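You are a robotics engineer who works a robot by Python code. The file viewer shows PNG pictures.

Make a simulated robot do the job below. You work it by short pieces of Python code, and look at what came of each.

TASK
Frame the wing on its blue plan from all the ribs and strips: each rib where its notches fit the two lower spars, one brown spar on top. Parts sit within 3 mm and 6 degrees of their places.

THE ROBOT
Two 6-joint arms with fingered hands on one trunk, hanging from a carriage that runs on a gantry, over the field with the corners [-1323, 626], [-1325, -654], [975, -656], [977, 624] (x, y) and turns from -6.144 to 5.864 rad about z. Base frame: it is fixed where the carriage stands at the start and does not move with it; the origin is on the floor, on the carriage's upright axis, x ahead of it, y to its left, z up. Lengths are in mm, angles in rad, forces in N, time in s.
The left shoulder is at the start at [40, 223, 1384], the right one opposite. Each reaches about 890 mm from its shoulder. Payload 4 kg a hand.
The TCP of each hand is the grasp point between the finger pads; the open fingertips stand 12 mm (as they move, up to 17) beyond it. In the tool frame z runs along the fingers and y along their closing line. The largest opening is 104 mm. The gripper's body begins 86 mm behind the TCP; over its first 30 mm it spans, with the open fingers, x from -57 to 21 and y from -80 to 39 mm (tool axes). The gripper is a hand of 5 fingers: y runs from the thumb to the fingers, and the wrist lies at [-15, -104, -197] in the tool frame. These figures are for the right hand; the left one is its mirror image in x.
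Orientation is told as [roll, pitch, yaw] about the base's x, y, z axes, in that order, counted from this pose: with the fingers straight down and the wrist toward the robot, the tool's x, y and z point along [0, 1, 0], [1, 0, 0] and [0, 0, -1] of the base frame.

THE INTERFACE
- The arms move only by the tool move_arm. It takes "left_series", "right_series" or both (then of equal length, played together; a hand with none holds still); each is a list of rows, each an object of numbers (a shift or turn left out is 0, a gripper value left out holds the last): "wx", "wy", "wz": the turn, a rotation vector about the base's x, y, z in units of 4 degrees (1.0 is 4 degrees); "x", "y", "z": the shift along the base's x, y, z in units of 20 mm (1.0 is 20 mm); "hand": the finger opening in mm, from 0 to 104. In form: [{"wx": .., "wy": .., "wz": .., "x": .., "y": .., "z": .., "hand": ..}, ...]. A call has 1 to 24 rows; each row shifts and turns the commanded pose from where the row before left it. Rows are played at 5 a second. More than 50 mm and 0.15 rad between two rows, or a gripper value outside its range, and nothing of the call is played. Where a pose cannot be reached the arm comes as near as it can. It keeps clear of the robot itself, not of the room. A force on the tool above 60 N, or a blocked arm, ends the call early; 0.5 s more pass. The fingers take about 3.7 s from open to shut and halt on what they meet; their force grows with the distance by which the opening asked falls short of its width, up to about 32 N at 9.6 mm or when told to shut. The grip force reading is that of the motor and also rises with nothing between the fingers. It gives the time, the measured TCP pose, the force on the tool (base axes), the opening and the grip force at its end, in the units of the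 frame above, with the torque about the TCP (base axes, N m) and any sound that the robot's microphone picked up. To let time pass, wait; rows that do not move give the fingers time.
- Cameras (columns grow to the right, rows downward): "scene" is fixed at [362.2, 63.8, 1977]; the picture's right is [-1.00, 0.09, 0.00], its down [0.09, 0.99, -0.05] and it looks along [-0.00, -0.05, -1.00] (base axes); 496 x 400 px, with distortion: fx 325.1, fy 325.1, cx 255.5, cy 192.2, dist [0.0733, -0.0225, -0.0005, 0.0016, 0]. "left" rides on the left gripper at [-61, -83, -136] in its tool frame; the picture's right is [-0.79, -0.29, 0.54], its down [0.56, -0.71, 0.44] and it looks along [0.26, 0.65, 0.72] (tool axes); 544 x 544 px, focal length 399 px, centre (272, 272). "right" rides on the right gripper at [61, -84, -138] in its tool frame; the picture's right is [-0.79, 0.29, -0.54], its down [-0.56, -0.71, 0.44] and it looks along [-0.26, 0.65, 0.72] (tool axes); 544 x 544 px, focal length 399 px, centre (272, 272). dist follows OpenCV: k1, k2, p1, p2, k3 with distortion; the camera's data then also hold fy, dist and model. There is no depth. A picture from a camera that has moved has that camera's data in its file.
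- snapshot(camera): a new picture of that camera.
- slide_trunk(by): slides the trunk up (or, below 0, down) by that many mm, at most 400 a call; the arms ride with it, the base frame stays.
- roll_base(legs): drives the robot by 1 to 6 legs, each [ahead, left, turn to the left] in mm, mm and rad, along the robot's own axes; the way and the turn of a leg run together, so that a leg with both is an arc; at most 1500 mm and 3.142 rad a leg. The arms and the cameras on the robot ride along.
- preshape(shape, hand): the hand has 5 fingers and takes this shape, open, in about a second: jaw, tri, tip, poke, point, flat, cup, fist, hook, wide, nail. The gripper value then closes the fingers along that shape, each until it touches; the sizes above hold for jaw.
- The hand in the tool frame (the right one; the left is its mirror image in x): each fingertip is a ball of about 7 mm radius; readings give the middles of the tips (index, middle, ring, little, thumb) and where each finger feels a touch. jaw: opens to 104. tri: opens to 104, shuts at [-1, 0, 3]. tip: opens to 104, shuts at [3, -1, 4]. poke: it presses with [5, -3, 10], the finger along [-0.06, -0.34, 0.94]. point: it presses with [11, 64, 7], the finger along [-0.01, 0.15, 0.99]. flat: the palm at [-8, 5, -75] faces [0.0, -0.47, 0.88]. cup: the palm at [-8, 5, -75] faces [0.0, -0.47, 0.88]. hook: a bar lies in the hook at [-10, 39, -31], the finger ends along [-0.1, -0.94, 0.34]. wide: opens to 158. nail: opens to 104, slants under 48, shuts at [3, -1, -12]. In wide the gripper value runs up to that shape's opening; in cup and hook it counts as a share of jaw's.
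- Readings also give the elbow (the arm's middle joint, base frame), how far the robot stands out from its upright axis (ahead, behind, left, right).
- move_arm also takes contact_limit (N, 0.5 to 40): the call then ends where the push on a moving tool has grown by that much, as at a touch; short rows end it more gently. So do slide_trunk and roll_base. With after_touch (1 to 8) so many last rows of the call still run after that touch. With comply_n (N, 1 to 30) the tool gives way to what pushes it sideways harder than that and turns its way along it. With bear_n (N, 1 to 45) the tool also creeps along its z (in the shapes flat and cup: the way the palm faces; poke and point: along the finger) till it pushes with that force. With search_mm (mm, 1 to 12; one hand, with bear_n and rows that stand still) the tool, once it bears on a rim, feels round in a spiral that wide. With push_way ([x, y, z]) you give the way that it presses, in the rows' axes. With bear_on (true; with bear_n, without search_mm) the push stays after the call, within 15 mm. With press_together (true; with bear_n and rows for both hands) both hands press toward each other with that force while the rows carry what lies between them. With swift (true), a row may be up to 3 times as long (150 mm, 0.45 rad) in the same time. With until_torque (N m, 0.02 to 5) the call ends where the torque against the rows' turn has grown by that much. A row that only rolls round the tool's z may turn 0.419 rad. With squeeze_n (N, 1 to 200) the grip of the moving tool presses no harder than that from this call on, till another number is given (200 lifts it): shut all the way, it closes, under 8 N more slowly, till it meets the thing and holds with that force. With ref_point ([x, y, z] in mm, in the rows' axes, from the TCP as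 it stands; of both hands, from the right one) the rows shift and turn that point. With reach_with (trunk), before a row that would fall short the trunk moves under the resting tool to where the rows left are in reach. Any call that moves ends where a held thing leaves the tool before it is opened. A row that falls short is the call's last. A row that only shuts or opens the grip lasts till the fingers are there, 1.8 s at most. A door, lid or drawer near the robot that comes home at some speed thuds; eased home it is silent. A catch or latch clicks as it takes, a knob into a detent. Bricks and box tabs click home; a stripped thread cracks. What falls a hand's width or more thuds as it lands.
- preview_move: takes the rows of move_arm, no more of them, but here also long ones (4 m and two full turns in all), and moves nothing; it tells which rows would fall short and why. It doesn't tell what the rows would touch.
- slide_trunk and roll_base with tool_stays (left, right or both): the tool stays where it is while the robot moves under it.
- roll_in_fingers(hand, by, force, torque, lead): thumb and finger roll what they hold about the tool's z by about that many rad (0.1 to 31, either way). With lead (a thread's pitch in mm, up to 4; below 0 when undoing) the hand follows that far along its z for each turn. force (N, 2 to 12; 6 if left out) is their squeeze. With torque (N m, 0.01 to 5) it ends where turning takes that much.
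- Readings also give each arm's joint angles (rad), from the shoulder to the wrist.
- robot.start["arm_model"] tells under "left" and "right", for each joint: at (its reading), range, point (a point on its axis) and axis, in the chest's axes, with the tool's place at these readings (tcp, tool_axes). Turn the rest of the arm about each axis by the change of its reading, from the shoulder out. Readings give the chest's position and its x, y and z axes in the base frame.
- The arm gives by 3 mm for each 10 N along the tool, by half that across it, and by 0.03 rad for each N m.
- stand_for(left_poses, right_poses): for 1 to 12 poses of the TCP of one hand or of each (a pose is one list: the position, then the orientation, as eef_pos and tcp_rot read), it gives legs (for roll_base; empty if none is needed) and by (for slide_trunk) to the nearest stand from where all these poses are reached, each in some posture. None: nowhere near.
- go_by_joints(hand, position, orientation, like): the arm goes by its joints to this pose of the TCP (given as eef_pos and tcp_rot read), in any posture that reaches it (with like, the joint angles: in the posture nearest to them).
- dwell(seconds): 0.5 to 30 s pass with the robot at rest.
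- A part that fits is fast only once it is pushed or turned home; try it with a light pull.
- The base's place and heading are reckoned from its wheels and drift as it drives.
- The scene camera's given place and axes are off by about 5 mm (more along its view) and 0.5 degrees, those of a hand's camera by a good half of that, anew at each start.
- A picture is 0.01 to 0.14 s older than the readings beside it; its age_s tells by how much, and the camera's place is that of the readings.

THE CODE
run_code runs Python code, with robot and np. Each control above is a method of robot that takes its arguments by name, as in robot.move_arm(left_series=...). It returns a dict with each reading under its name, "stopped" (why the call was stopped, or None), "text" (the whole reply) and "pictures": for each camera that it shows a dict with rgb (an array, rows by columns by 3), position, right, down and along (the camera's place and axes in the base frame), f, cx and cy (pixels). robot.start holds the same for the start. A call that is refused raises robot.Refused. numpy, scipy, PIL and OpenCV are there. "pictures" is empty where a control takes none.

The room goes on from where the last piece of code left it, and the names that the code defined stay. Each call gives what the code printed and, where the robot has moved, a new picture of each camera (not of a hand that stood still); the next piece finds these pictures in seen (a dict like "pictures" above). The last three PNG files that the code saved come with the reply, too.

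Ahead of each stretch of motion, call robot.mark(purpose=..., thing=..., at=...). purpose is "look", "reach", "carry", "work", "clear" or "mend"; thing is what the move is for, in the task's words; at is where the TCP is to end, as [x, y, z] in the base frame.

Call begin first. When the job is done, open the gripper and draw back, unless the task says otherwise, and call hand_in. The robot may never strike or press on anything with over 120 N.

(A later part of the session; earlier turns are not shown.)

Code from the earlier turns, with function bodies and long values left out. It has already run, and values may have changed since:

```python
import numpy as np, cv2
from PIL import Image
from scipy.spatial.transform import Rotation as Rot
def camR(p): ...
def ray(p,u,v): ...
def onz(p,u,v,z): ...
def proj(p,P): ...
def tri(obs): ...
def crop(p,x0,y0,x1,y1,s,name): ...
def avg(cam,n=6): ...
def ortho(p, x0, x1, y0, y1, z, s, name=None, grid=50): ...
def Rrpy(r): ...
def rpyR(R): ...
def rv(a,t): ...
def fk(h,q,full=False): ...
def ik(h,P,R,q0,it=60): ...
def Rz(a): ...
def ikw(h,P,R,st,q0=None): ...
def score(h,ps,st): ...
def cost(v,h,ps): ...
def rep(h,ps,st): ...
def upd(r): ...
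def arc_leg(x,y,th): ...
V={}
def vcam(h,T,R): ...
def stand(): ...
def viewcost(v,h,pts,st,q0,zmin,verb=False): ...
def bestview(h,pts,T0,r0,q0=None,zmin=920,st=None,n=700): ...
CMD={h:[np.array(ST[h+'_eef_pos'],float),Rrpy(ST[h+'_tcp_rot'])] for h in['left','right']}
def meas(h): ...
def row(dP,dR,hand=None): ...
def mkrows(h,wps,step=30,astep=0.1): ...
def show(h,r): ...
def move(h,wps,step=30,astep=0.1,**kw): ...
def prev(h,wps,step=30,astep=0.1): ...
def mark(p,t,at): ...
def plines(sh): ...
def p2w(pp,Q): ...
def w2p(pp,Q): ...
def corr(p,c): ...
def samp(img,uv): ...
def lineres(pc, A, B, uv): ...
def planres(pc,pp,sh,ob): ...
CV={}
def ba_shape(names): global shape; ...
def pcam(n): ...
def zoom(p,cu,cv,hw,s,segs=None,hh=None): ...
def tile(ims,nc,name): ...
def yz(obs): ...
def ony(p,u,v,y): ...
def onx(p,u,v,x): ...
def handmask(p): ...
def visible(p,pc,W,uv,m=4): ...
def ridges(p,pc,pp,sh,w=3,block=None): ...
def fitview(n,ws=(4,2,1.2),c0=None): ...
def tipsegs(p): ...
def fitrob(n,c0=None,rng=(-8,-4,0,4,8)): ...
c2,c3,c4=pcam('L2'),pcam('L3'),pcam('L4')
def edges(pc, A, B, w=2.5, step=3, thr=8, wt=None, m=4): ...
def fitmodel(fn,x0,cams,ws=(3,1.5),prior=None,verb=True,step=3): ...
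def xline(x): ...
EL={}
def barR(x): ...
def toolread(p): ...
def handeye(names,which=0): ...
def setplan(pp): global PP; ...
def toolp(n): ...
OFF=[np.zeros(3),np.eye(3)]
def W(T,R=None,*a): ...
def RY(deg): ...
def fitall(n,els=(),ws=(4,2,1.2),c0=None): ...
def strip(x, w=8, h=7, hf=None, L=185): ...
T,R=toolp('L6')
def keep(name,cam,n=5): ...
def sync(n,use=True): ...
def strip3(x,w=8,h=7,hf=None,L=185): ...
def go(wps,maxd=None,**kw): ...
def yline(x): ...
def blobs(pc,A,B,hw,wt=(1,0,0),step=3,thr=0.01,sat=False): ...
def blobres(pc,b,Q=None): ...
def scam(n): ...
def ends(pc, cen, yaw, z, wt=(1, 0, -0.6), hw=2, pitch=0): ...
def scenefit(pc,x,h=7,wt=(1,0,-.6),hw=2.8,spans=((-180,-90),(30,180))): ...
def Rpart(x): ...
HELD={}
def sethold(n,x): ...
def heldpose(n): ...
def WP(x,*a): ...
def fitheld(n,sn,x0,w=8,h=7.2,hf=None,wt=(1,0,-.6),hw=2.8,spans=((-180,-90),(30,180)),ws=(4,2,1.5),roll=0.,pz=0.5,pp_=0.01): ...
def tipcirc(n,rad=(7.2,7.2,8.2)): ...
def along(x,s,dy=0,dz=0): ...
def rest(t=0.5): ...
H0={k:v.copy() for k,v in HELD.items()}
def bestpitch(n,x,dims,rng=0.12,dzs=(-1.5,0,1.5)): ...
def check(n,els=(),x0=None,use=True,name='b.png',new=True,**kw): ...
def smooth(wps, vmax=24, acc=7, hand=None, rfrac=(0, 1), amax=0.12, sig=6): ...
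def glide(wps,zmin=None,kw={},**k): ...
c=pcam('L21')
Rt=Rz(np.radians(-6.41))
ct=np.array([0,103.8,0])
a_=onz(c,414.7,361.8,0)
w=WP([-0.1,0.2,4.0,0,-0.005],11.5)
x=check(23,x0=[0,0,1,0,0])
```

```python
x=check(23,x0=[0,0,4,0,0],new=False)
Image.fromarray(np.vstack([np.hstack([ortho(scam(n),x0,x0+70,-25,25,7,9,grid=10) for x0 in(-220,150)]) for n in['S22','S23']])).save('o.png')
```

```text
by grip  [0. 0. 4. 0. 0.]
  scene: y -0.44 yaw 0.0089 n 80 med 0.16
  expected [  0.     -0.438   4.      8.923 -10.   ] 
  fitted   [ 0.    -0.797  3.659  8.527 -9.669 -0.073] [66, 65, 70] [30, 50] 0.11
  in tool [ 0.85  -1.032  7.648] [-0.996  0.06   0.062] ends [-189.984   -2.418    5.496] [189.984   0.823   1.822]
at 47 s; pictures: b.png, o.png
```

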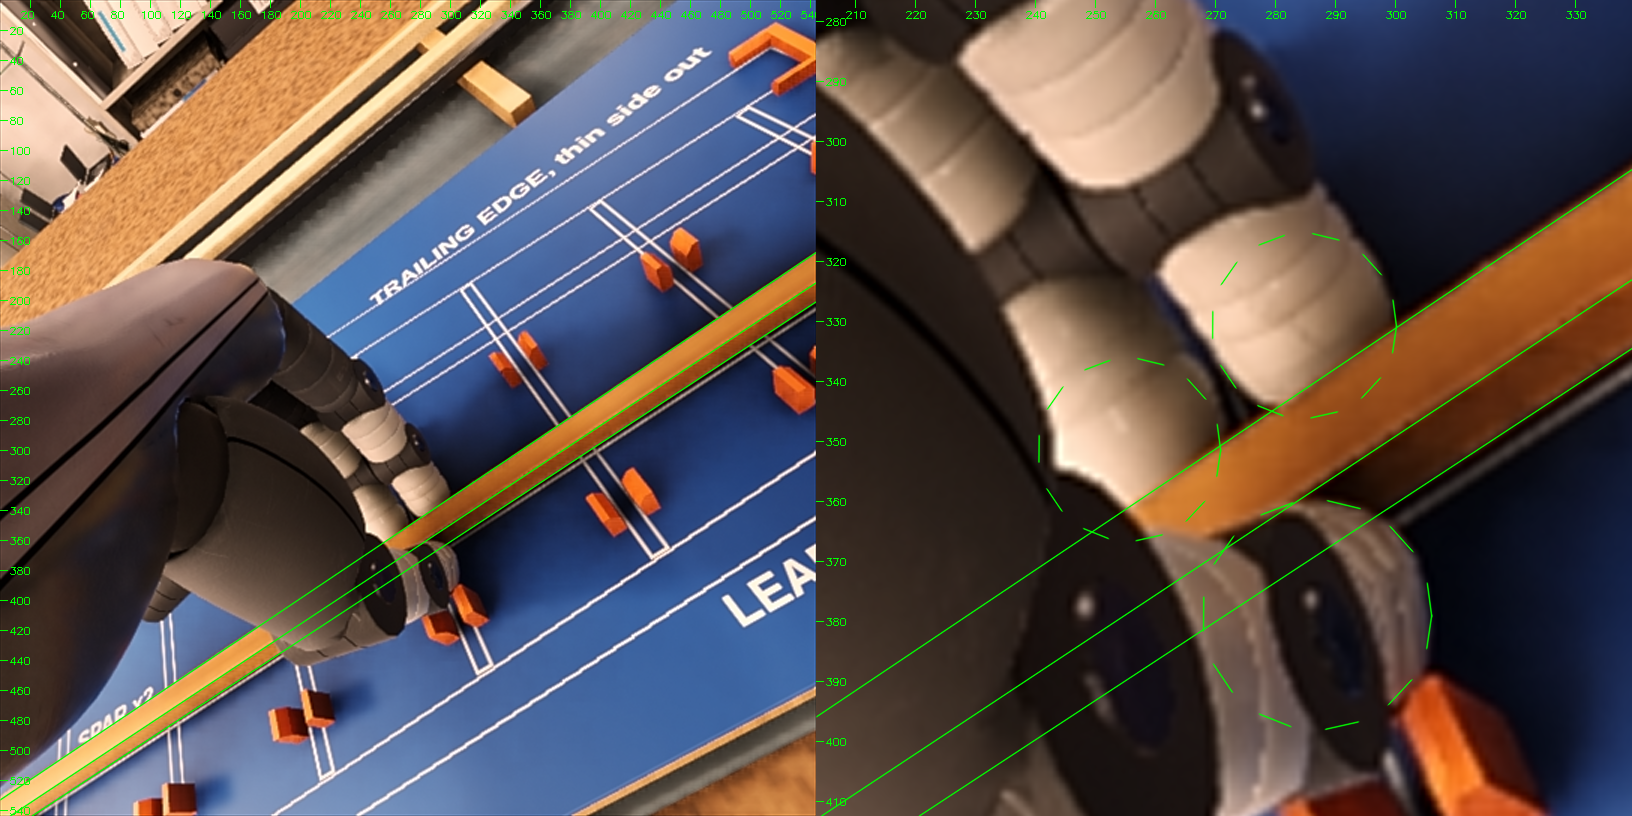

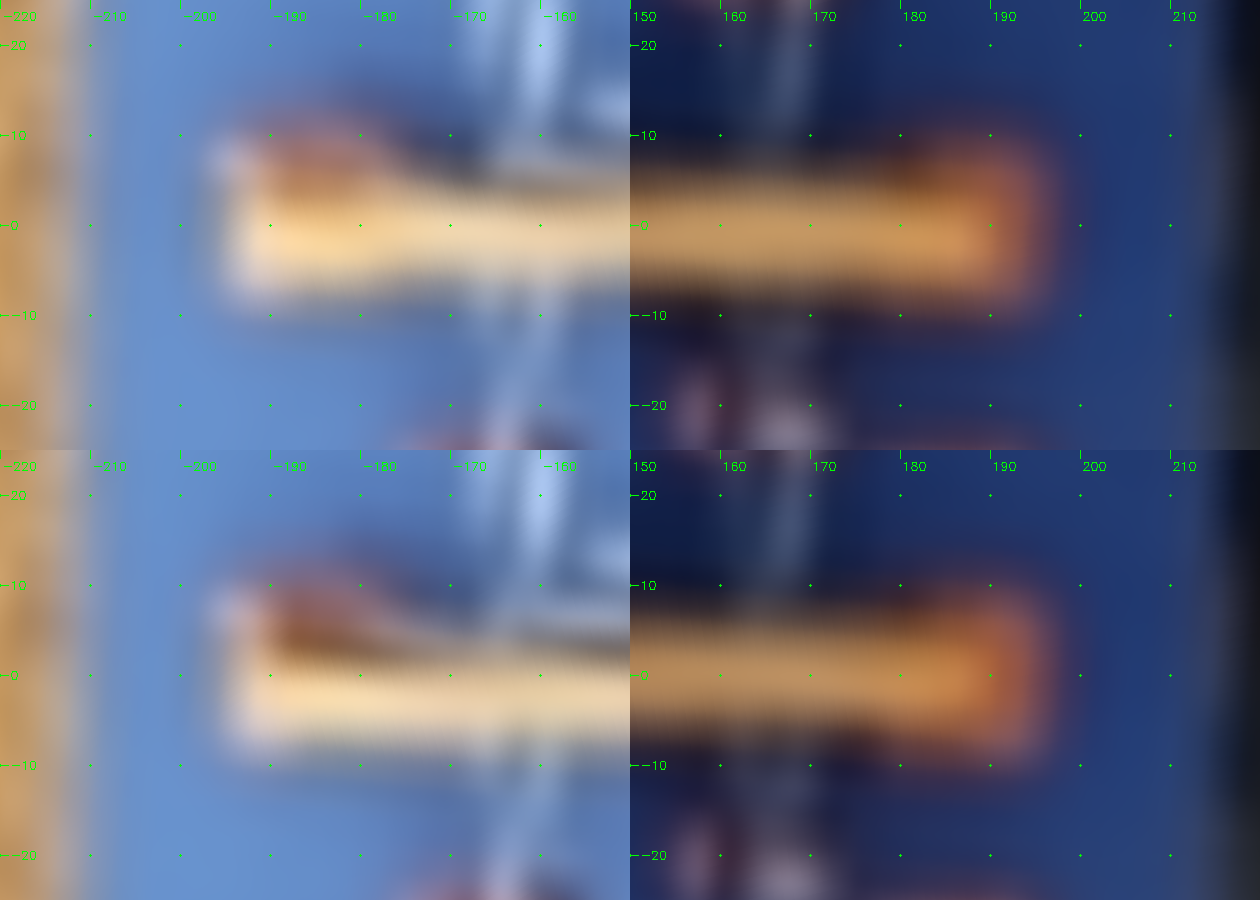

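```python
x[0]=0.4;sethold('L23',x)
w=WP([0.3,0.3,3.7,-0.001,-0.007])
r=go([w,w,w+(15,),w+(15,),w+(15,)],maxd=2.5)
x=check(24,x0=[0,0,1.5,0,0])
```

```text
held at [ 0.451 -1.012  7.669] axis [-0.996  0.06   0.062]
  to plan [-1.7 -1.3 13.3] delta [-0.1  1.1  0. ]
  to plan [-1.7 -1.3 13.3] delta [0. 0. 0.]
  to plan [-1.7 -1.3 13.3] delta [0. 0. 0.]
  to plan [-1.7 -1.3 13.3] delta [0. 0. 0.]
  to plan [-1.7 -1.3 13.3] delta [0. 0. 0.]
t 48.7 stopped: None | pos [99.5, -157.3, 855.4] rot [-0.053, -0.002, 1.511] | cmd [  98.5 -160.   854.5] [-0.055 -0.004  1.505]
  F [0.3, 0.1, 0.9] T [-0.03, 0.0, 0.02] open 14.5 grip 0.0 
  tips [[-7.1, 14.0, 3.9], [10.1, 13.2, 4.0], [25.9, -7.3, -57.6], [41.9, -10.9, -63.1], [-0.1, -14.3, 3.2]] 
  q [-0.461, 0.414, 0.0, 2.056, 0.459, -0.915, -0.065] chest [480.4, -435.3, 1383.1]
  > left_mean force: [0.08, 0.02, 0.16]
  > left_touch: [-, [14.4, 11.4, 12.8], -, -, [-3.1, -22.7, 5.2]]
  > right_mean force: [-0.01, -0.4, -0.25]
  > left joints allow a turn about the tool's z of: [1.92, -2.443]
L24 501 [] rms 0.12 [ 1.777  0.764 -8.975] [ 4.177  4.019 -0.48 ]
L24 tool in plan [ 0.587  1.603 11.641] [-3.014  0.024 86.559] | minus cmd [ 2.257  2.859 -1.696] [-4.387  2.808  4.445] | minus read [ 1.028 -0.21  -2.924] [-1.197 -0.628 -1.702]
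  by grip  [0.  0.  1.5 0.  0. ]
  scene: y 0.42 yaw 0.0007 n 80 med 0.13
  expected [0.    0.423 0.    0.708 0.   ] 
  fitted   [ 0.     0.057  0.292  1.513  0.827 -0.036] [74, 55, 70] [30, 50] 0.11
  in tool [ 1.089 -1.573 11.308] [-0.997  0.062  0.052] ends [-190.      -0.23     0.135] [190.      0.345   0.449]
at 49 s; pictures: scene, b.png
```

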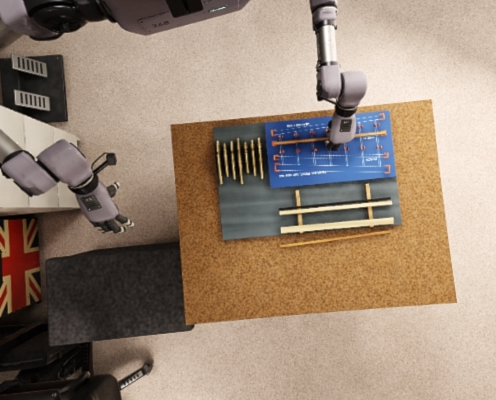

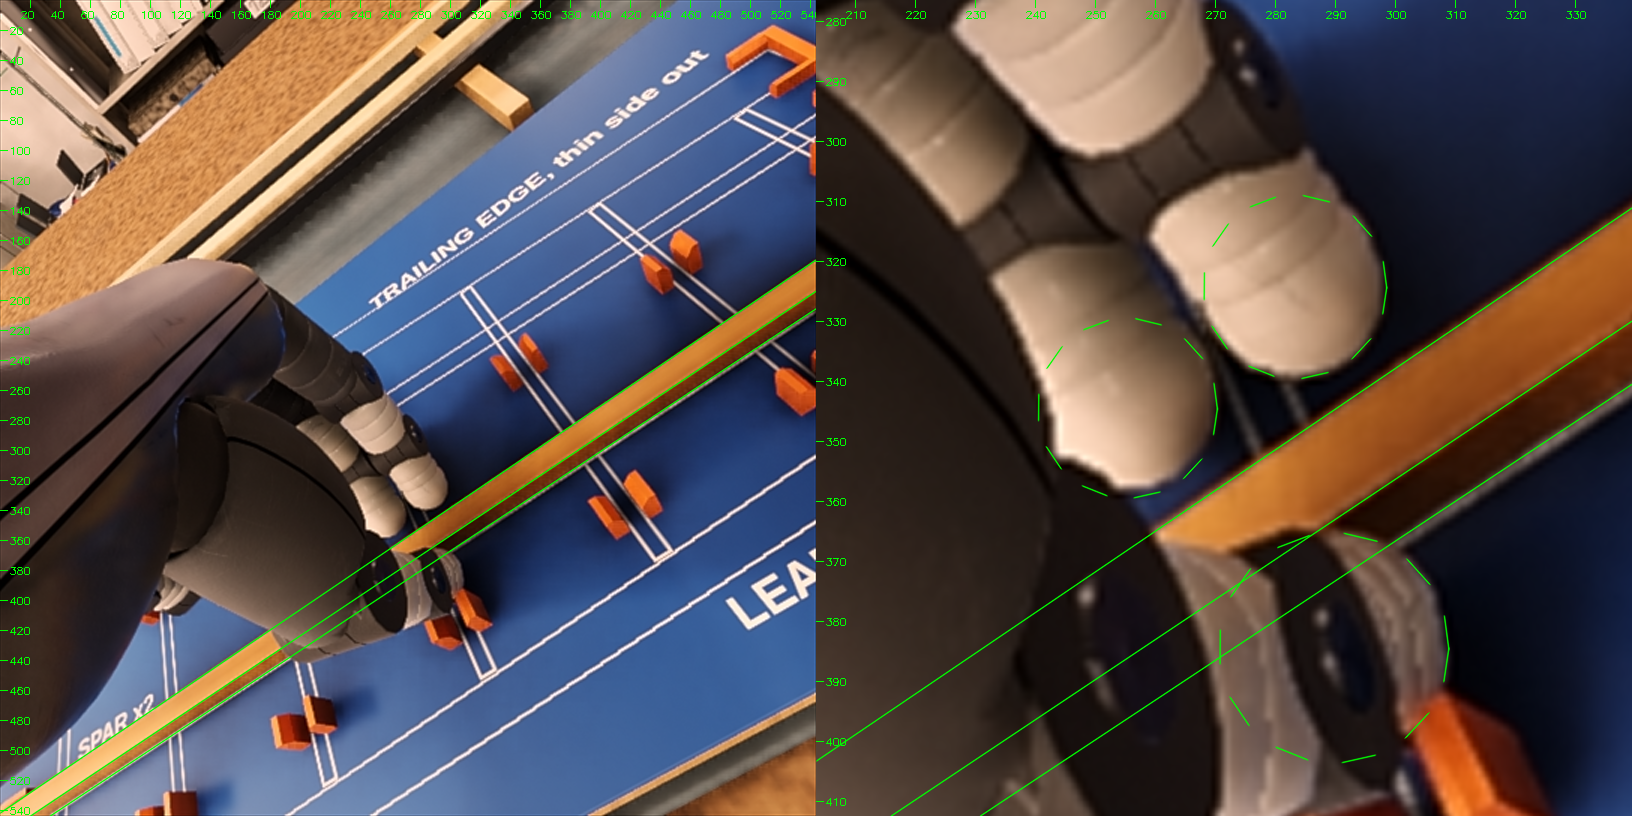

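```python
Rt20=rv([1,0,0],np.radians(20))@RY(90)
OFF[0]=np.array([1.8,2.3,-1.8]);OFF[1]=Rot.from_rotvec([-.003,0,0.001]).as_matrix()
tgt=np.array([3,224.6+12.3,24.5])
mark('mend','black spar',W(tgt)[0])
r=glide([W([0.5,2,34],Rt20),W([3,225,36],Rt20),W(tgt,Rt20)],zmin=12,rfrac=(.1,.9),vmax=32,acc=8)
keep('L25','left');fitall('L25',['bar0','bar1','plan']);sync('L25');c=pcam('L25');keep('S25','scene',8)
xbl=fitmodel(lambda x:strip3([3,x[0],-1.8,x[1],0])[1:],[225.3,0.01],[c],ws=(3,1.5))
xle=fitmodel(lambda x:strip3([3,x[0],-1.8,x[1],0],11.3,11.3)[:1],[239.7,0.006],[c],ws=(3,1.5))
T,R=toolp('L25');print('thumb',T+R@V['L25']['tips'][4],'index',T+R@V['L25']['tips'][0])
```

```text
12 rows [[0.2, 1.3, 17.0], [1.4, 79.3, 34.7], [2.7, 201.8, 35.8], [3.0, 236.9, 24.5]]
t 51.6 stopped: None | pos [102.9, 78.2, 868.9] rot [-0.005, -0.35, 1.571] | cmd [101.7  75.9 867.5] [ 0.    -0.352  1.568]
  F [0.6, -0.2, 0.5] T [0.01, -0.01, 0.02] open 15.6 grip 0.1 
  tips [[-7.1, 14.0, 3.9], [10.1, 13.2, 4.0], [25.8, -6.4, -56.1], [42.4, -9.5, -62.1], [-0.4, -16.2, 3.1]] 
  q [0.087, 0.11, 0.0, 1.539, 0.363, -0.653, -0.3] chest [480.4, -435.4, 1383.1]
  > left joints allow a turn about the tool's z of: [2.793, -3.142]
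numpy/_core/fromnumeric.py:3860: RuntimeWarning: Mean of empty slice.
  return _methods._mean(a, axis=axis, dtype=dtype,
numpy/_core/_methods.py:144: RuntimeWarning: invalid value encountered in scalar divide
  ret = ret.dtype.type(ret / rcount)
L25 0 [] rms nan [ -0.549  -1.37  -10.159] [ 4.357  5.852 -1.58 ]
L25 tool in plan [  4.215 238.726  25.843] [ -0.302 -19.993  90.017] | minus cmd [ 3.015  4.126 -0.457] [-3.123 -4.953 -0.52 ] | minus read [ 1.238  1.335 -1.019] [-0.813 -1.639 -2.241]
Traceback (most recent call last):
  File "code54", line 7, in <module>
    keep('L25','left');fitall('L25',['bar0','bar1','plan']);sync('L25');c=pcam('L25');keep('S25','scene',8)
                                                            ~~~~^^^^^^^
  File "code29", line 12, in sync
    assert np.linalg.norm(o[0])<4.5 and Rot.from_matrix(o[1]).magnitude()<0.025,'offset too large'
           ^^^^^^^^^^^^^^^^^^^^^^^^^^^^^^^^^^^^^^^^^^^^^^^^^^^^^^^^^^^^^^^^^^^^
AssertionError: offset too large
at 52 s; pictures: scene, left
```

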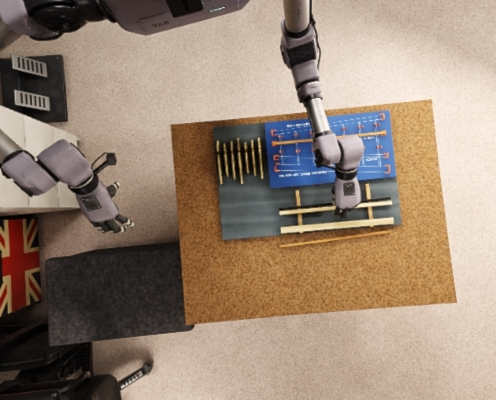

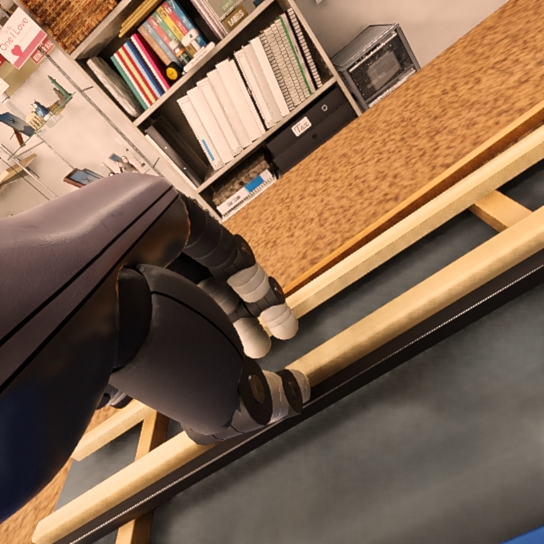

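```python
CM=np.mean([CV['L%d'%i] for i in range(9,25)],0);print(CM*[1,1,1,1e3,1e3,1e3],np.std([CV['L%d'%i] for i in range(9,25)],0)*[1,1,1,1e3,1e3,1e3])
cams=[pcam(n) for n in['L4','L10','L11','L19']]
xte=fitmodel(lambda x:strip3([3,x[0],-1.8,x[1],0],20,x[2],x[3]),[300,0,8,3],cams,ws=(2,1.5))
for k,s in zip(['teF','teN','teT'],strip3([3,xte[0],-1.8,xte[1],0],20,xte[2],xte[3])):EL[k]=s
EL['bar3']=([129.5,255,-1.7],[129.5,285,-1.7]);EL['barL']=([-122,255,-1.7],[-122,285,-1.7]);EL['barL2']=([-122,170,-1.7],[-122,215,-1.7])
xle=fitmodel(lambda x:strip3([3,x[0],-1.8,x[1],0],11.3,11.3)[:1],[239.7,0.006],cams[1:],ws=(3,1.5));EL['leF']=strip3([3,xle[0],-1.8,xle[1],0],11.3,11.3)[0]
fitall('L25',['teN','teT','bar3','barL','leF']);sync('L25');c=pcam('L25')
xbl=fitmodel(lambda x:strip3([3,x[0],-1.8,x[1],0])[1:],[225.3,0.01],[c],ws=(3,1.5))
T,R=toolp('L25');print('thumb',T+R@V['L25']['tips'][4],'index',T+R@V['L25']['tips'][0])
```

```text
[ 0.541 -0.555 -9.44   4.019  4.587 -0.583] [0.627 0.627 0.445 0.546 1.164 0.843]
  fit [298.771   0.002   8.215   3.632] n [72, 70, 70, 61, 60, 60, 64, 62, 63, 58, 56, 57] med 0.18
  fit [239.704   0.007] n [57, 60, 55] med 0.09
L25 0 [62, 55, 26, 22, 73] rms 0.15 [ -0.136  -1.409 -11.35 ] [-3.253  3.619 -0.116]
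L25 tool in plan [  3.828 236.805  25.667] [ -0.116 -19.698  90.263] | minus cmd [ 2.628  2.205 -0.633] [-8.259 -1.915  4.905] | minus read [ 0.851 -0.586 -1.195] [-5.961  1.4    3.172]
  fit [225.45   0.01] n [73, 66] med 0.12
thumb [  4.299 222.6    17.288] index [ 10.869 251.328  26.727]
at 52 s; pictures: none, as the robot has not moved
```

```python
P,R=CMD['left']
mark('mend','black spar',P+[0,-31,-4])
r=go([(P+[0,1.3,-3.2],R)],maxd=5)
P,R=CMD['left']
r=go([(P,R),(P,R),(P+[0,-3,0],R),(P+[0,-33,0],R,None,5)],maxd=35,bear_n=2,push_way=[0,0,-1])
print(r['text'][-300:])
keep('L26','left');fitall('L26',['teN','teT','bar3','barL','leF','plan']);sync('L26',False);keep('S26','scene',8)
Image.fromarray(ortho(scam('S26'),-220,220,130,330,5,3)).save('o.png')
```

```text
to plan [  1.2 235.9  23.1] delta [ 0.   1.3 -3.2]
t 52.3 stopped: None | pos [102.2, 79.8, 866.8] rot [-0.003, -0.35, 1.571] | cmd [101.7  77.2 864.3] [ 0.    -0.352  1.568]
  F [-0.6, -0.4, 2.4] T [-0.02, -0.04, -0.03] open 15.6 grip 0.1 
  tips [[-7.1, 14.0, 3.9], [10.1, 13.2, 4.0], [25.8, -6.4, -56.1], [42.4, -9.5, -62.1], [0.2, -13.9, 2.7]] 
  q [0.093, 0.108, 0.0, 1.524, 0.367, -0.644, -0.305] chest [480.3, -435.4, 1383.2]
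  > left_touch: [-, -, -, -, [-3.2, -16.7, 11.7]]
  > left joints allow a turn about the tool's z of: [2.793, -3.142]
  to plan [  1.2 235.9  23.1] delta [0. 0. 0.]
  to plan [  1.2 235.9  23.1] delta [0. 0. 0.]
  to plan [  1.2 232.9  23.1] delta [ 0. -3.  0.]
  to plan [  1.2 202.9  23.1] delta [  0. -30.   0.]
t 54.7 stopped: None | pos [103.0, 46.8, 863.7] rot [-0.003, -0.35, 1.571] | cmd [101.7  44.2 864.3] [ 0.    -0.352  1.568]
  F [-0.1, -0.9, 0.3] T [0.0, -0.02, 0.04] open 16.7 grip 0.1 
  tips [[-7.1, 14.0, 3.9], [10.1, 13.2, 4.0], [25.8, -6.4, -56.1], [42.4, -9.5, -62.1], [-0.1, -16.1, 2.9]] 
  q [-0.005, 0.134, 0.0, 1.625, 0.375, -0.644, -0.284] chest [480.4, -435.4, 1383.1]
  > left joints allow a turn about the tool's z of: [2.793, -3.142]
a turn about the tool's z of: [2.793, -3.142]
trunk travel left (down, up): [-717.0, 83.0]
robot x, y, heading: [479.6, -434.8, 1.752]
stands out: [585.0, 94.0, 376.0, 626.0]
chest position: [480.4, -435.4, 1383.1]
chest axes: [[-0.1758, 0.9844, 0.0001], [-0.9844, -0.1758, 0.0], [0.0, -0.0001, 1.0]]
L26 0 [54, 54, 22, 54, 39] rms 0.19 [ 0.689  0.844 -8.905] [ 5.258  4.044 -2.647]
L26 tool in plan [  3.223 206.883  20.733] [ -0.269 -20.087  90.051] | minus cmd [ 1.974  3.983 -2.367] [-1.474 -4.402  0.278] | minus read [ 0.309  1.099 -2.226] [ 1.006 -2.335 -1.624]
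at 55 s; pictures: scene, left, o.png
```

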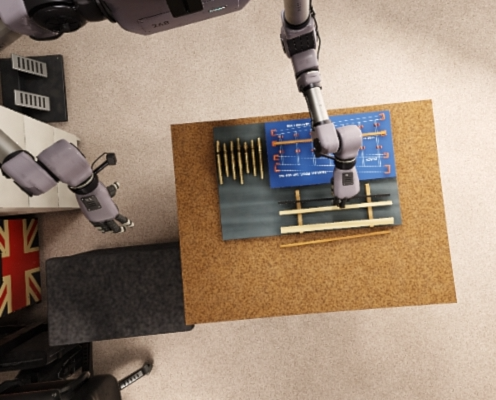

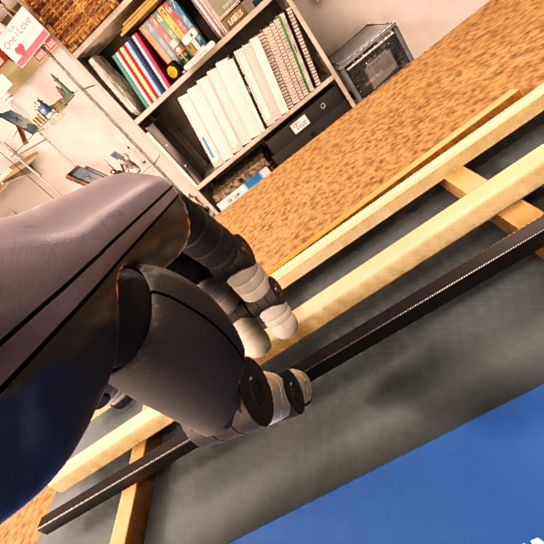

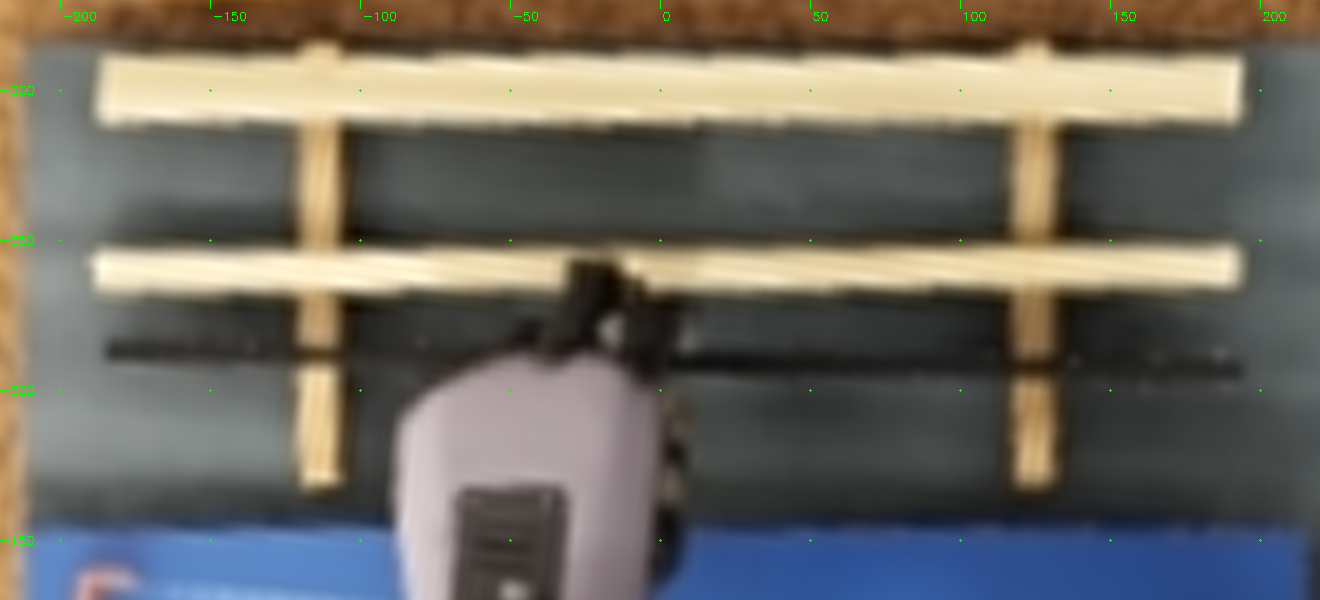

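```python
c=pcam('L26');xbl=fitmodel(lambda x:strip3([3,x[0],-1.8,x[1],0],h=7.2),[209.5,-0.018],[c],ws=(3,1.5))
sh=np.array([1.8,2.8,-2.0]);CMD['left'][0]=CMD['left'][0]+sh;V['L26']['cmd'][0]+=sh;sync('L26');OFF[0][1]=0.3
def Rt(d,yaw=90): return rv([1,0,0],np.radians(d))@RY(yaw)
def WF(y,z,d,yaw,*a):
    R=Rt(d,yaw);return W(np.array([4,y,z])-R@[0,13.6,4],R,*a)
mark('mend','black spar',WF(206,6.5,0,88)[0])
r=go([WF(222.5,15,13,89),WF(222.3,9,8,88.5),WF(218,8.3,5,88.5),WF(206,6.5,0,88,None,4.5)],maxd=25,astep=0.07)
keep('L27','left');fitall('L27',['teN','teT','bar3','bar2','leF','plan']);sync('L27');keep('S27','scene',8)
c=pcam('L27');xbl=fitmodel(lambda x:strip3([3,x[0],-1.8,x[1],0],h=7.2),[195.5,-0.02],[c],ws=(6,3,1.5))
Image.fromarray(zoom(c,272,272,272,2,strip3([3,xbl[0],-1.8,xbl[1],0],h=7.2,L=190))).save('a.png')
```

```text
fit [208.815  -0.016] n [71, 70, 71] med 0.26
L26 tool in plan [  3.223 206.883  20.733] [ -0.269 -20.087  90.051] | minus cmd [ 0.179  1.18  -0.367] [-1.474 -4.402  0.278] | minus read [ 0.309  1.099 -2.226] [ 1.006 -2.335 -1.624]
  to plan [  3.6 208.1  16.2] delta [ 0.5  2.3 -4.9]
  to plan [  3.5 208.   11.4] delta [-0.1 -0.1 -4.8]
  to plan [  3.5 203.8  11.5] delta [-0.  -4.2  0. ]
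  to plan [  3.3 192.1  10.9] delta [ -0.1 -11.7  -0.6]
t 56.6 stopped: None | pos [102.8, 33.1, 855.0] rot [0.005, 0.0, 1.532] | cmd [103.8  33.4 852. ] [ 0.004 -0.001  1.534]
  F [-0.1, -0.6, -0.3] T [0.0, 0.06, -0.02] open 16.7 grip 0.0 
  tips [[-7.1, 14.0, 3.9], [10.1, 13.2, 4.0], [25.8, -6.4, -56.1], [42.4, -9.5, -62.1], [-0.1, -16.1, 2.9]] 
  q [0.136, 0.106, 0.0, 1.569, 0.248, -1.073, -0.243] chest [480.4, -435.4, 1383.1]
  > left joints allow a turn about the tool's z of: [1.92, -2.793]
L27 0 [58, 57, 29, 8, 49, 59] rms 0.15 [ 0.64  -0.715 -9.557] [2.317 7.833 0.831]
L27 tool in plan [  3.435 192.369  11.711] [ 0.164  0.34  87.895] | minus cmd [0.089 0.26  0.844] [-7.314 -1.325 -1.541] | minus read [ 1.078  0.238 -2.086] [-5.024 -2.437 -1.328]
  fit [195.678  -0.016] n [67, 74, 74] med 0.2
at 57 s; pictures: scene, left, a.png
```

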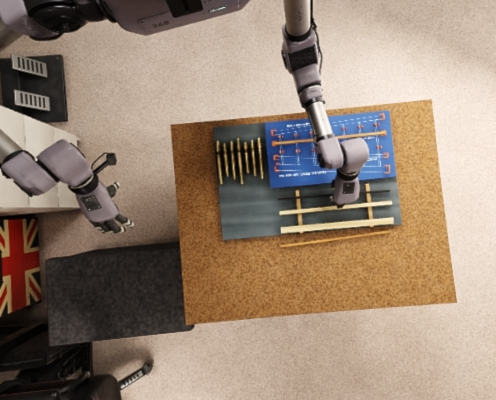

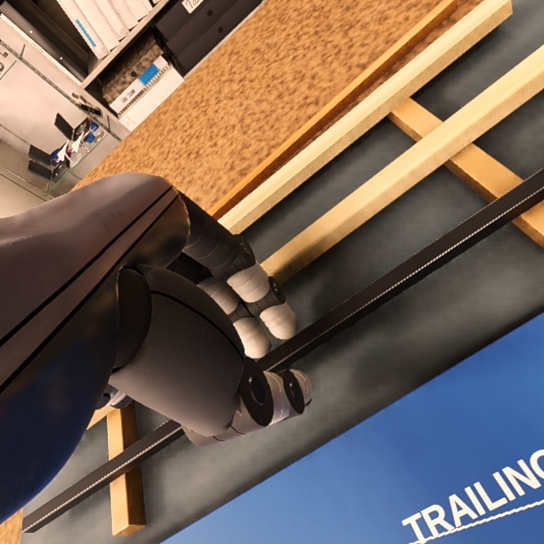

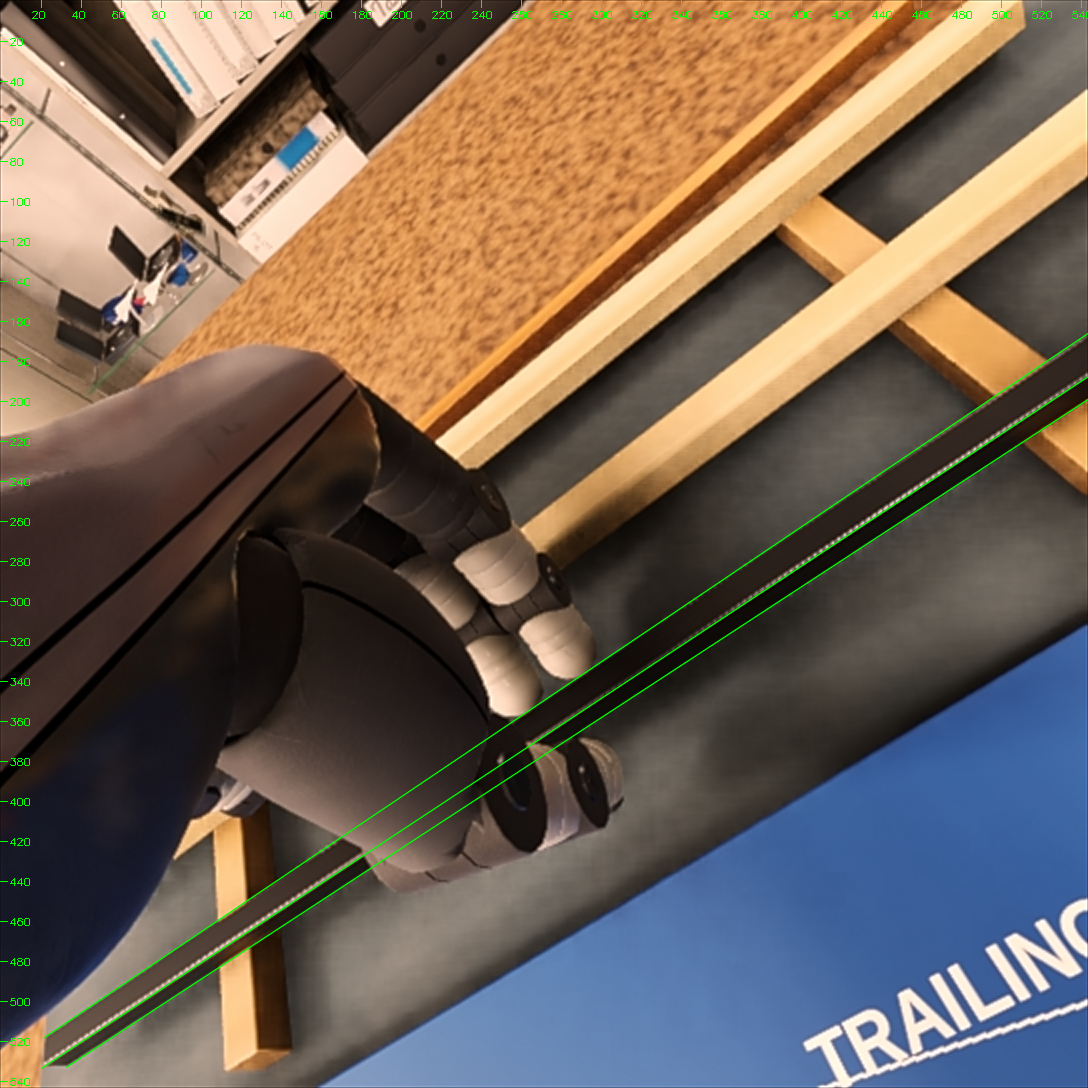

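```python
def barL(x): return [([x[0],a_,-1.7],[x[0],b_,-1.7]) for a_,b_ in[(169,174)]]
xb_=fitmodel(barL,[-122],[pcam(n) for n in['L2','L3','L10','L11','L12']],ws=(2,1.5),step=1)
EL['barL2']=([xb_[0],169,-1.7],[xb_[0],188,-1.7]);EL['barL']=([xb_[0],255,-1.7],[xb_[0],285,-1.7]);EL['bar1']=([129.5,207,-1.7],[129.5,222,-1.7])
RACK=['teN','teT','bar3','bar2','bar1','barL2','leF','plan']
fitall('L27',RACK);sync('L27')
def endfit(pc,x,sg=-1,w=8,h=7.2,hf=None):
    def fn(d): return [(along(x,sg*190+d[0],-w/2+1.2,h-.3),along(x,sg*190+d[0],w/2-1.2,(hf or h)-.3))]
    return fitmodel(fn,[0.],[pc],ws=(3,1.5),step=0.7)[0]
XB=np.array([3,xbl[0],-1.8,xbl[1],0]);d=endfit(pcam('L27'),XB);print('black',d,'ref brown',endfit(pcam('L5'),[3,181.1,-1.8,0,0]),endfit(pcam('L2'),[3,181.1,-1.8,0,0]),endfit(pcam('L3'),[3,181.1,-1.8,0,0],1),'ref black',endfit(pcam('L2'),[3,209.1,-1.8,0,0]),endfit(pcam('L3'),[3,209.1,-1.8,0,0],1))
XB[0]+=np.clip(d,-1.5,1.5)
HELD.update({k:v.copy() for k,v in H0.items()});HELD['t']=np.array([0.8,-0.7,7.2])
mid=XB.copy();mid[2]+=5
mark('reach','black spar',WP(XB)[0])
r=go([WP(mid,13),WP(XB,13,3),WP(XB,13),WP(XB,4.5),WP(XB,4.5),WP(XB,4.5)],maxd=10,squeeze_n=8)
BK=dict(wt=(-1,-1,-1),hw=2.6,spans=((-180,-135),(30,105),(140,180)))
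x=check(28,RACK,XB,**BK);print(endfit(pcam('L28'),x))
```

```text
fit [-121.263] n [5, 5, 4, 5, 5] med 0.71
L27 0 [58, 57, 29, 8, 15, 19, 49, 59] rms 0.15 [ 0.735 -0.63  -9.492] [2.753 7.549 0.627]
L27 tool in plan [  3.453 192.4    11.621] [ 0.161  0.309 87.897] | minus cmd [0.106 0.292 0.754] [-6.761 -1.404 -1.509] | minus read [ 1.096  0.269 -2.176] [-4.472 -2.516 -1.295]
  fit [0.251] n [7] med 0.15
  fit [-0.85] n [8] med 0.13
  fit [-0.266] n [8] med 0.08
  fit [0.188] n [8] med 0.07
  fit [0.288] n [8] med 0.02
  fit [-0.022] n [8] med 0.07
black 0.25121410772988695 ref brown -0.8495639814959689 -0.26647362626732596 0.18786009408410548 ref black 0.28826827416530326 -0.021996667279848923
  to plan [  4.  196.    9.6] delta [ 0.6  3.9 -1.2]
  to plan [  4.  196.    4.6] delta [ 0.  0. -5.]
  to plan [  4.  196.    4.6] delta [0. 0. 0.]
  to plan [  4.  196.    4.6] delta [0. 0. 0.]
  to plan [  4.  196.    4.6] delta [0. 0. 0.]
  to plan [  4.  196.    4.6] delta [0. 0. 0.]
t 59.0 stopped: None | pos [103.5, 36.6, 847.4] rot [0.0, -0.008, 1.52] | cmd [104.4  37.3 845.8] [ 0.002 -0.007  1.519]
  F [-0.5, -0.2, -0.6] T [0.04, 0.0, -0.03] open 8.3 grip 7.8 
  tips [[-5.5, 9.7, 3.4], [10.2, 8.2, 2.3], [26.2, -6.1, -62.8], [41.7, -8.9, -68.4], [-0.2, -9.7, 1.5]] 
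  q [0.143, 0.11, 0.0, 1.539, 0.271, -1.049, -0.265] chest [480.4, -435.4, 1383.1]
  > left_mean force: [0.1, 0.06, 0.09]
  > left_touch: [[-6.1, 3.6, 3.2], [9.8, 4.7, 3.2], -, -, [0.1, -4.1, 2.1]]
  > right_mean force: [0.26, -0.01, 0.11]
  > left joints allow a turn about the tool's z of: [1.745, -2.618]
L28 0 [57, 55, 27, 8, 15, 15, 49, 54] rms 0.14 [-0.201 -0.378 -9.874] [ 1.796  8.13  -0.141]
L28 tool in plan [  4.346 195.784   5.051] [-0.175 -0.12  87.071] | minus cmd [ 0.366 -0.26   0.405] [-4.821 -4.555 -1.288] | minus read [ 0.811  0.06  -1.383] [-5.235 -3.15  -2.134]
  by grip  [  3.251 195.678  -1.8   -16.372   0.   ]
  scene: y 195.97 yaw -0.0150 n 50 med 0.32
  expected [  3.251 195.966  -1.8   -15.006 -15.   ] 
  fitted   [  3.251 196.533  -3.81  -15.889 -16.586  -0.077] [65, 71, 64] [15, 24, 13] 0.2
  in tool [1.159 0.674 8.859] [-0.999  0.035  0.02 ] ends [-186.699  199.552   -0.659] [193.201 193.515  -6.961]
Traceback (most recent call last):
  File "code58", line 17, in <module>
    x=check(28,RACK,XB,**BK);print(endfit(pcam('L28'),x))
                                   ~~~~~~^^^^^^^^^^^^^^^
  File "code58", line 9, in endfit
    return fitmodel(fn,[0.],[pc],ws=(3,1.5),step=0.7)[0]
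           ~~~~~~~~^^^^^^^^^^^^^^^^^^^^^^^^^^^^^^^^^^
  File "code22", line 23, in fitmodel
    r=least_squares(f,x,loss='cauchy',f_scale=0.4,x_scale='jac');x=r.x
  File "code22", line 22, in f
    return np.concatenate(o)
           ~~~~~~~~~~~~~~^^^
ValueError: need at least one array to concatenate
at 59 s; pictures: scene, left, b.png
```

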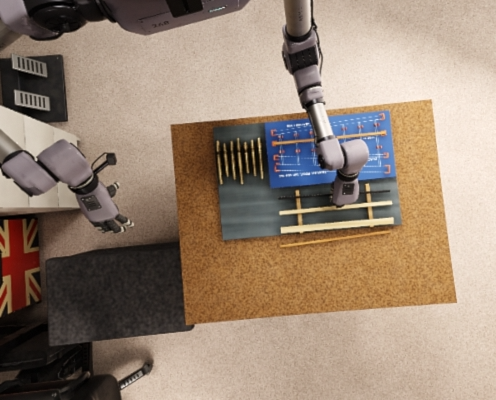

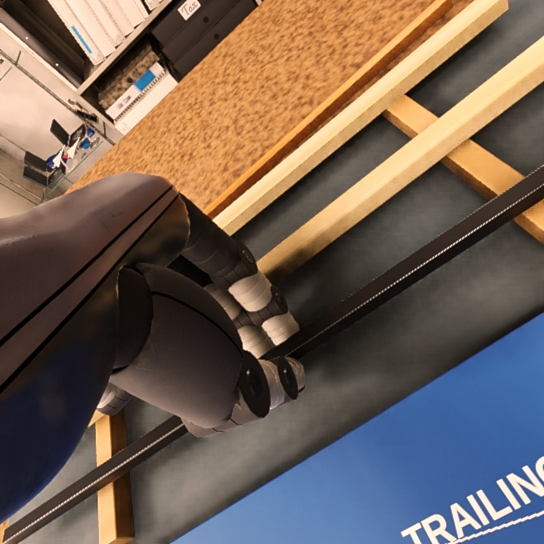

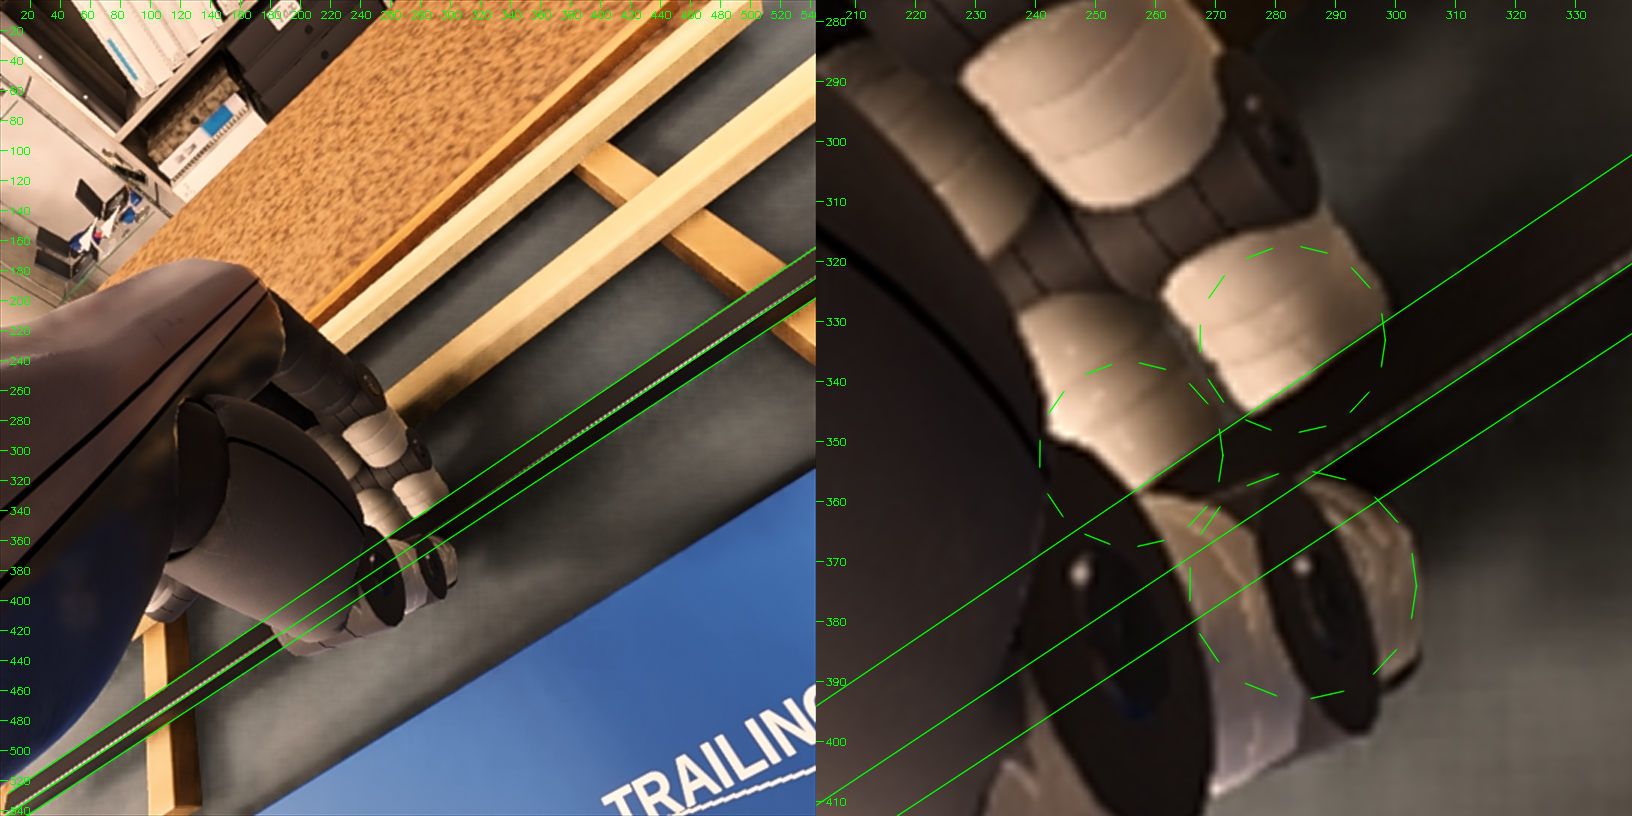

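```python
x=fitheld('L28',None,[3.5,195.3,-1.8,-.025,0],pz=.05,pp_=.0003);sethold('L28',x)
TB=np.array([0,63.09,0,np.radians(-4.395),0]);TT=np.array([0,103.82,0,np.radians(-6.411),0]);TL=np.array([0,-47.08,0,np.radians(2.826),0])
print('line ends',[(Rpart(t).T@(onz(cc,u,v,0)-t[:3])).round(2) for t,cc,u,v in[(TL,pcam('L3'),498,475),(TL,pcam('L2'),319.5,355)]])
def at(t,z,dx=0,dy=0,pitch=0,dyaw=0): return np.r_[along(t,dx,dy,z),t[3]+dyaw,t[4]+pitch]
OFF[0]=np.array([0.2,0,0.3]);OFF[1]=Rot.from_rotvec([-.003,-.003,0]).as_matrix()
mark('carry','black spar',WP(at(TB,4.3))[0])
r=glide([WP(at(x,22)),WP(at(TB,23)),WP(at(TB,10))],zmin=5,rfrac=(.1,.85),acc=6)
BLOCK={2,3,4,5};BK=dict(wt=(0,0,-1),hw=2.6,spans=((-180,-100),(30,180)))
x=check(29,pz=.2,**BK)
```

```text
expected [  3.5 195.3  -1.8 -25.    0. ] 
  fitted   [  3.5   198.169  -6.488 -26.19   -0.005  -0.076] [63, 70, 61] [] 0.1
  held at [ 1.002  2.314 11.541] axis [-1.     0.025  0.003]
line ends [array([190.19,  -0.06,   0.  ]), array([-190.06,    3.18,    0.  ])]
  11 rows [[4.2, 196.0, 9.0], [3.6, 167.3, 28.6], [1.2, 77.0, 33.6], [0.7, 60.7, 21.5]]
t 61.6 stopped: None | pos [100.8, -97.8, 864.9] rot [0.001, -0.001, 1.47] | cmd [100.8 -98.  862.4] [ 0.    -0.005  1.468]
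  F [-0.3, 0.7, -0.3] T [0.01, 0.0, 0.03] open 8.3 grip 8.8 
  tips [[-5.5, 9.7, 3.4], [10.2, 8.2, 2.3], [27.3, -3.6, -66.1], [43.1, -6.5, -70.1], [-0.2, -9.7, 1.5]] 
  q [-0.26, 0.295, 0.0, 1.974, 0.4, -1.058, -0.185] chest [480.4, -435.4, 1383.1]
  > left_touch: [[-6.4, 4.0, 2.8], [9.2, 4.1, 2.5], -, -, [-0.1, -5.0, 2.0]]
  > left joints allow a turn about the tool's z of: [1.745, -2.443]
L29 253 [] rms 0.11 [  0.182   0.007 -10.374] [ 3.877  5.046 -0.521]
L29 tool in plan [ 1.541 61.301 20.943] [ 0.002  0.019 84.323] | minus cmd [ 1.016  0.635 -0.296] [-5.104  0.312  2.573] | minus read [ 0.625 -0.108 -2.   ] [-1.22  -1.599 -0.843]
  by grip  [  0.772  63.699   9.401 -74.146  -3.147]
  scene: y 61.57 yaw -0.0680 n 72 med 0.33
  expected [  0.772  61.567   7.901 -67.972 -58.147] 
  fitted   [  0.772  60.879   5.348 -73.552 -53.183  -0.362] [48, 58, 51] [26, 45] 0.46
  in tool [ 0.723 -0.491 15.595] [-0.998  0.026  0.053] ends [-188.447   74.821   15.448] [189.99   46.936  -4.752]
at 62 s; pictures: scene, left, b.png
```

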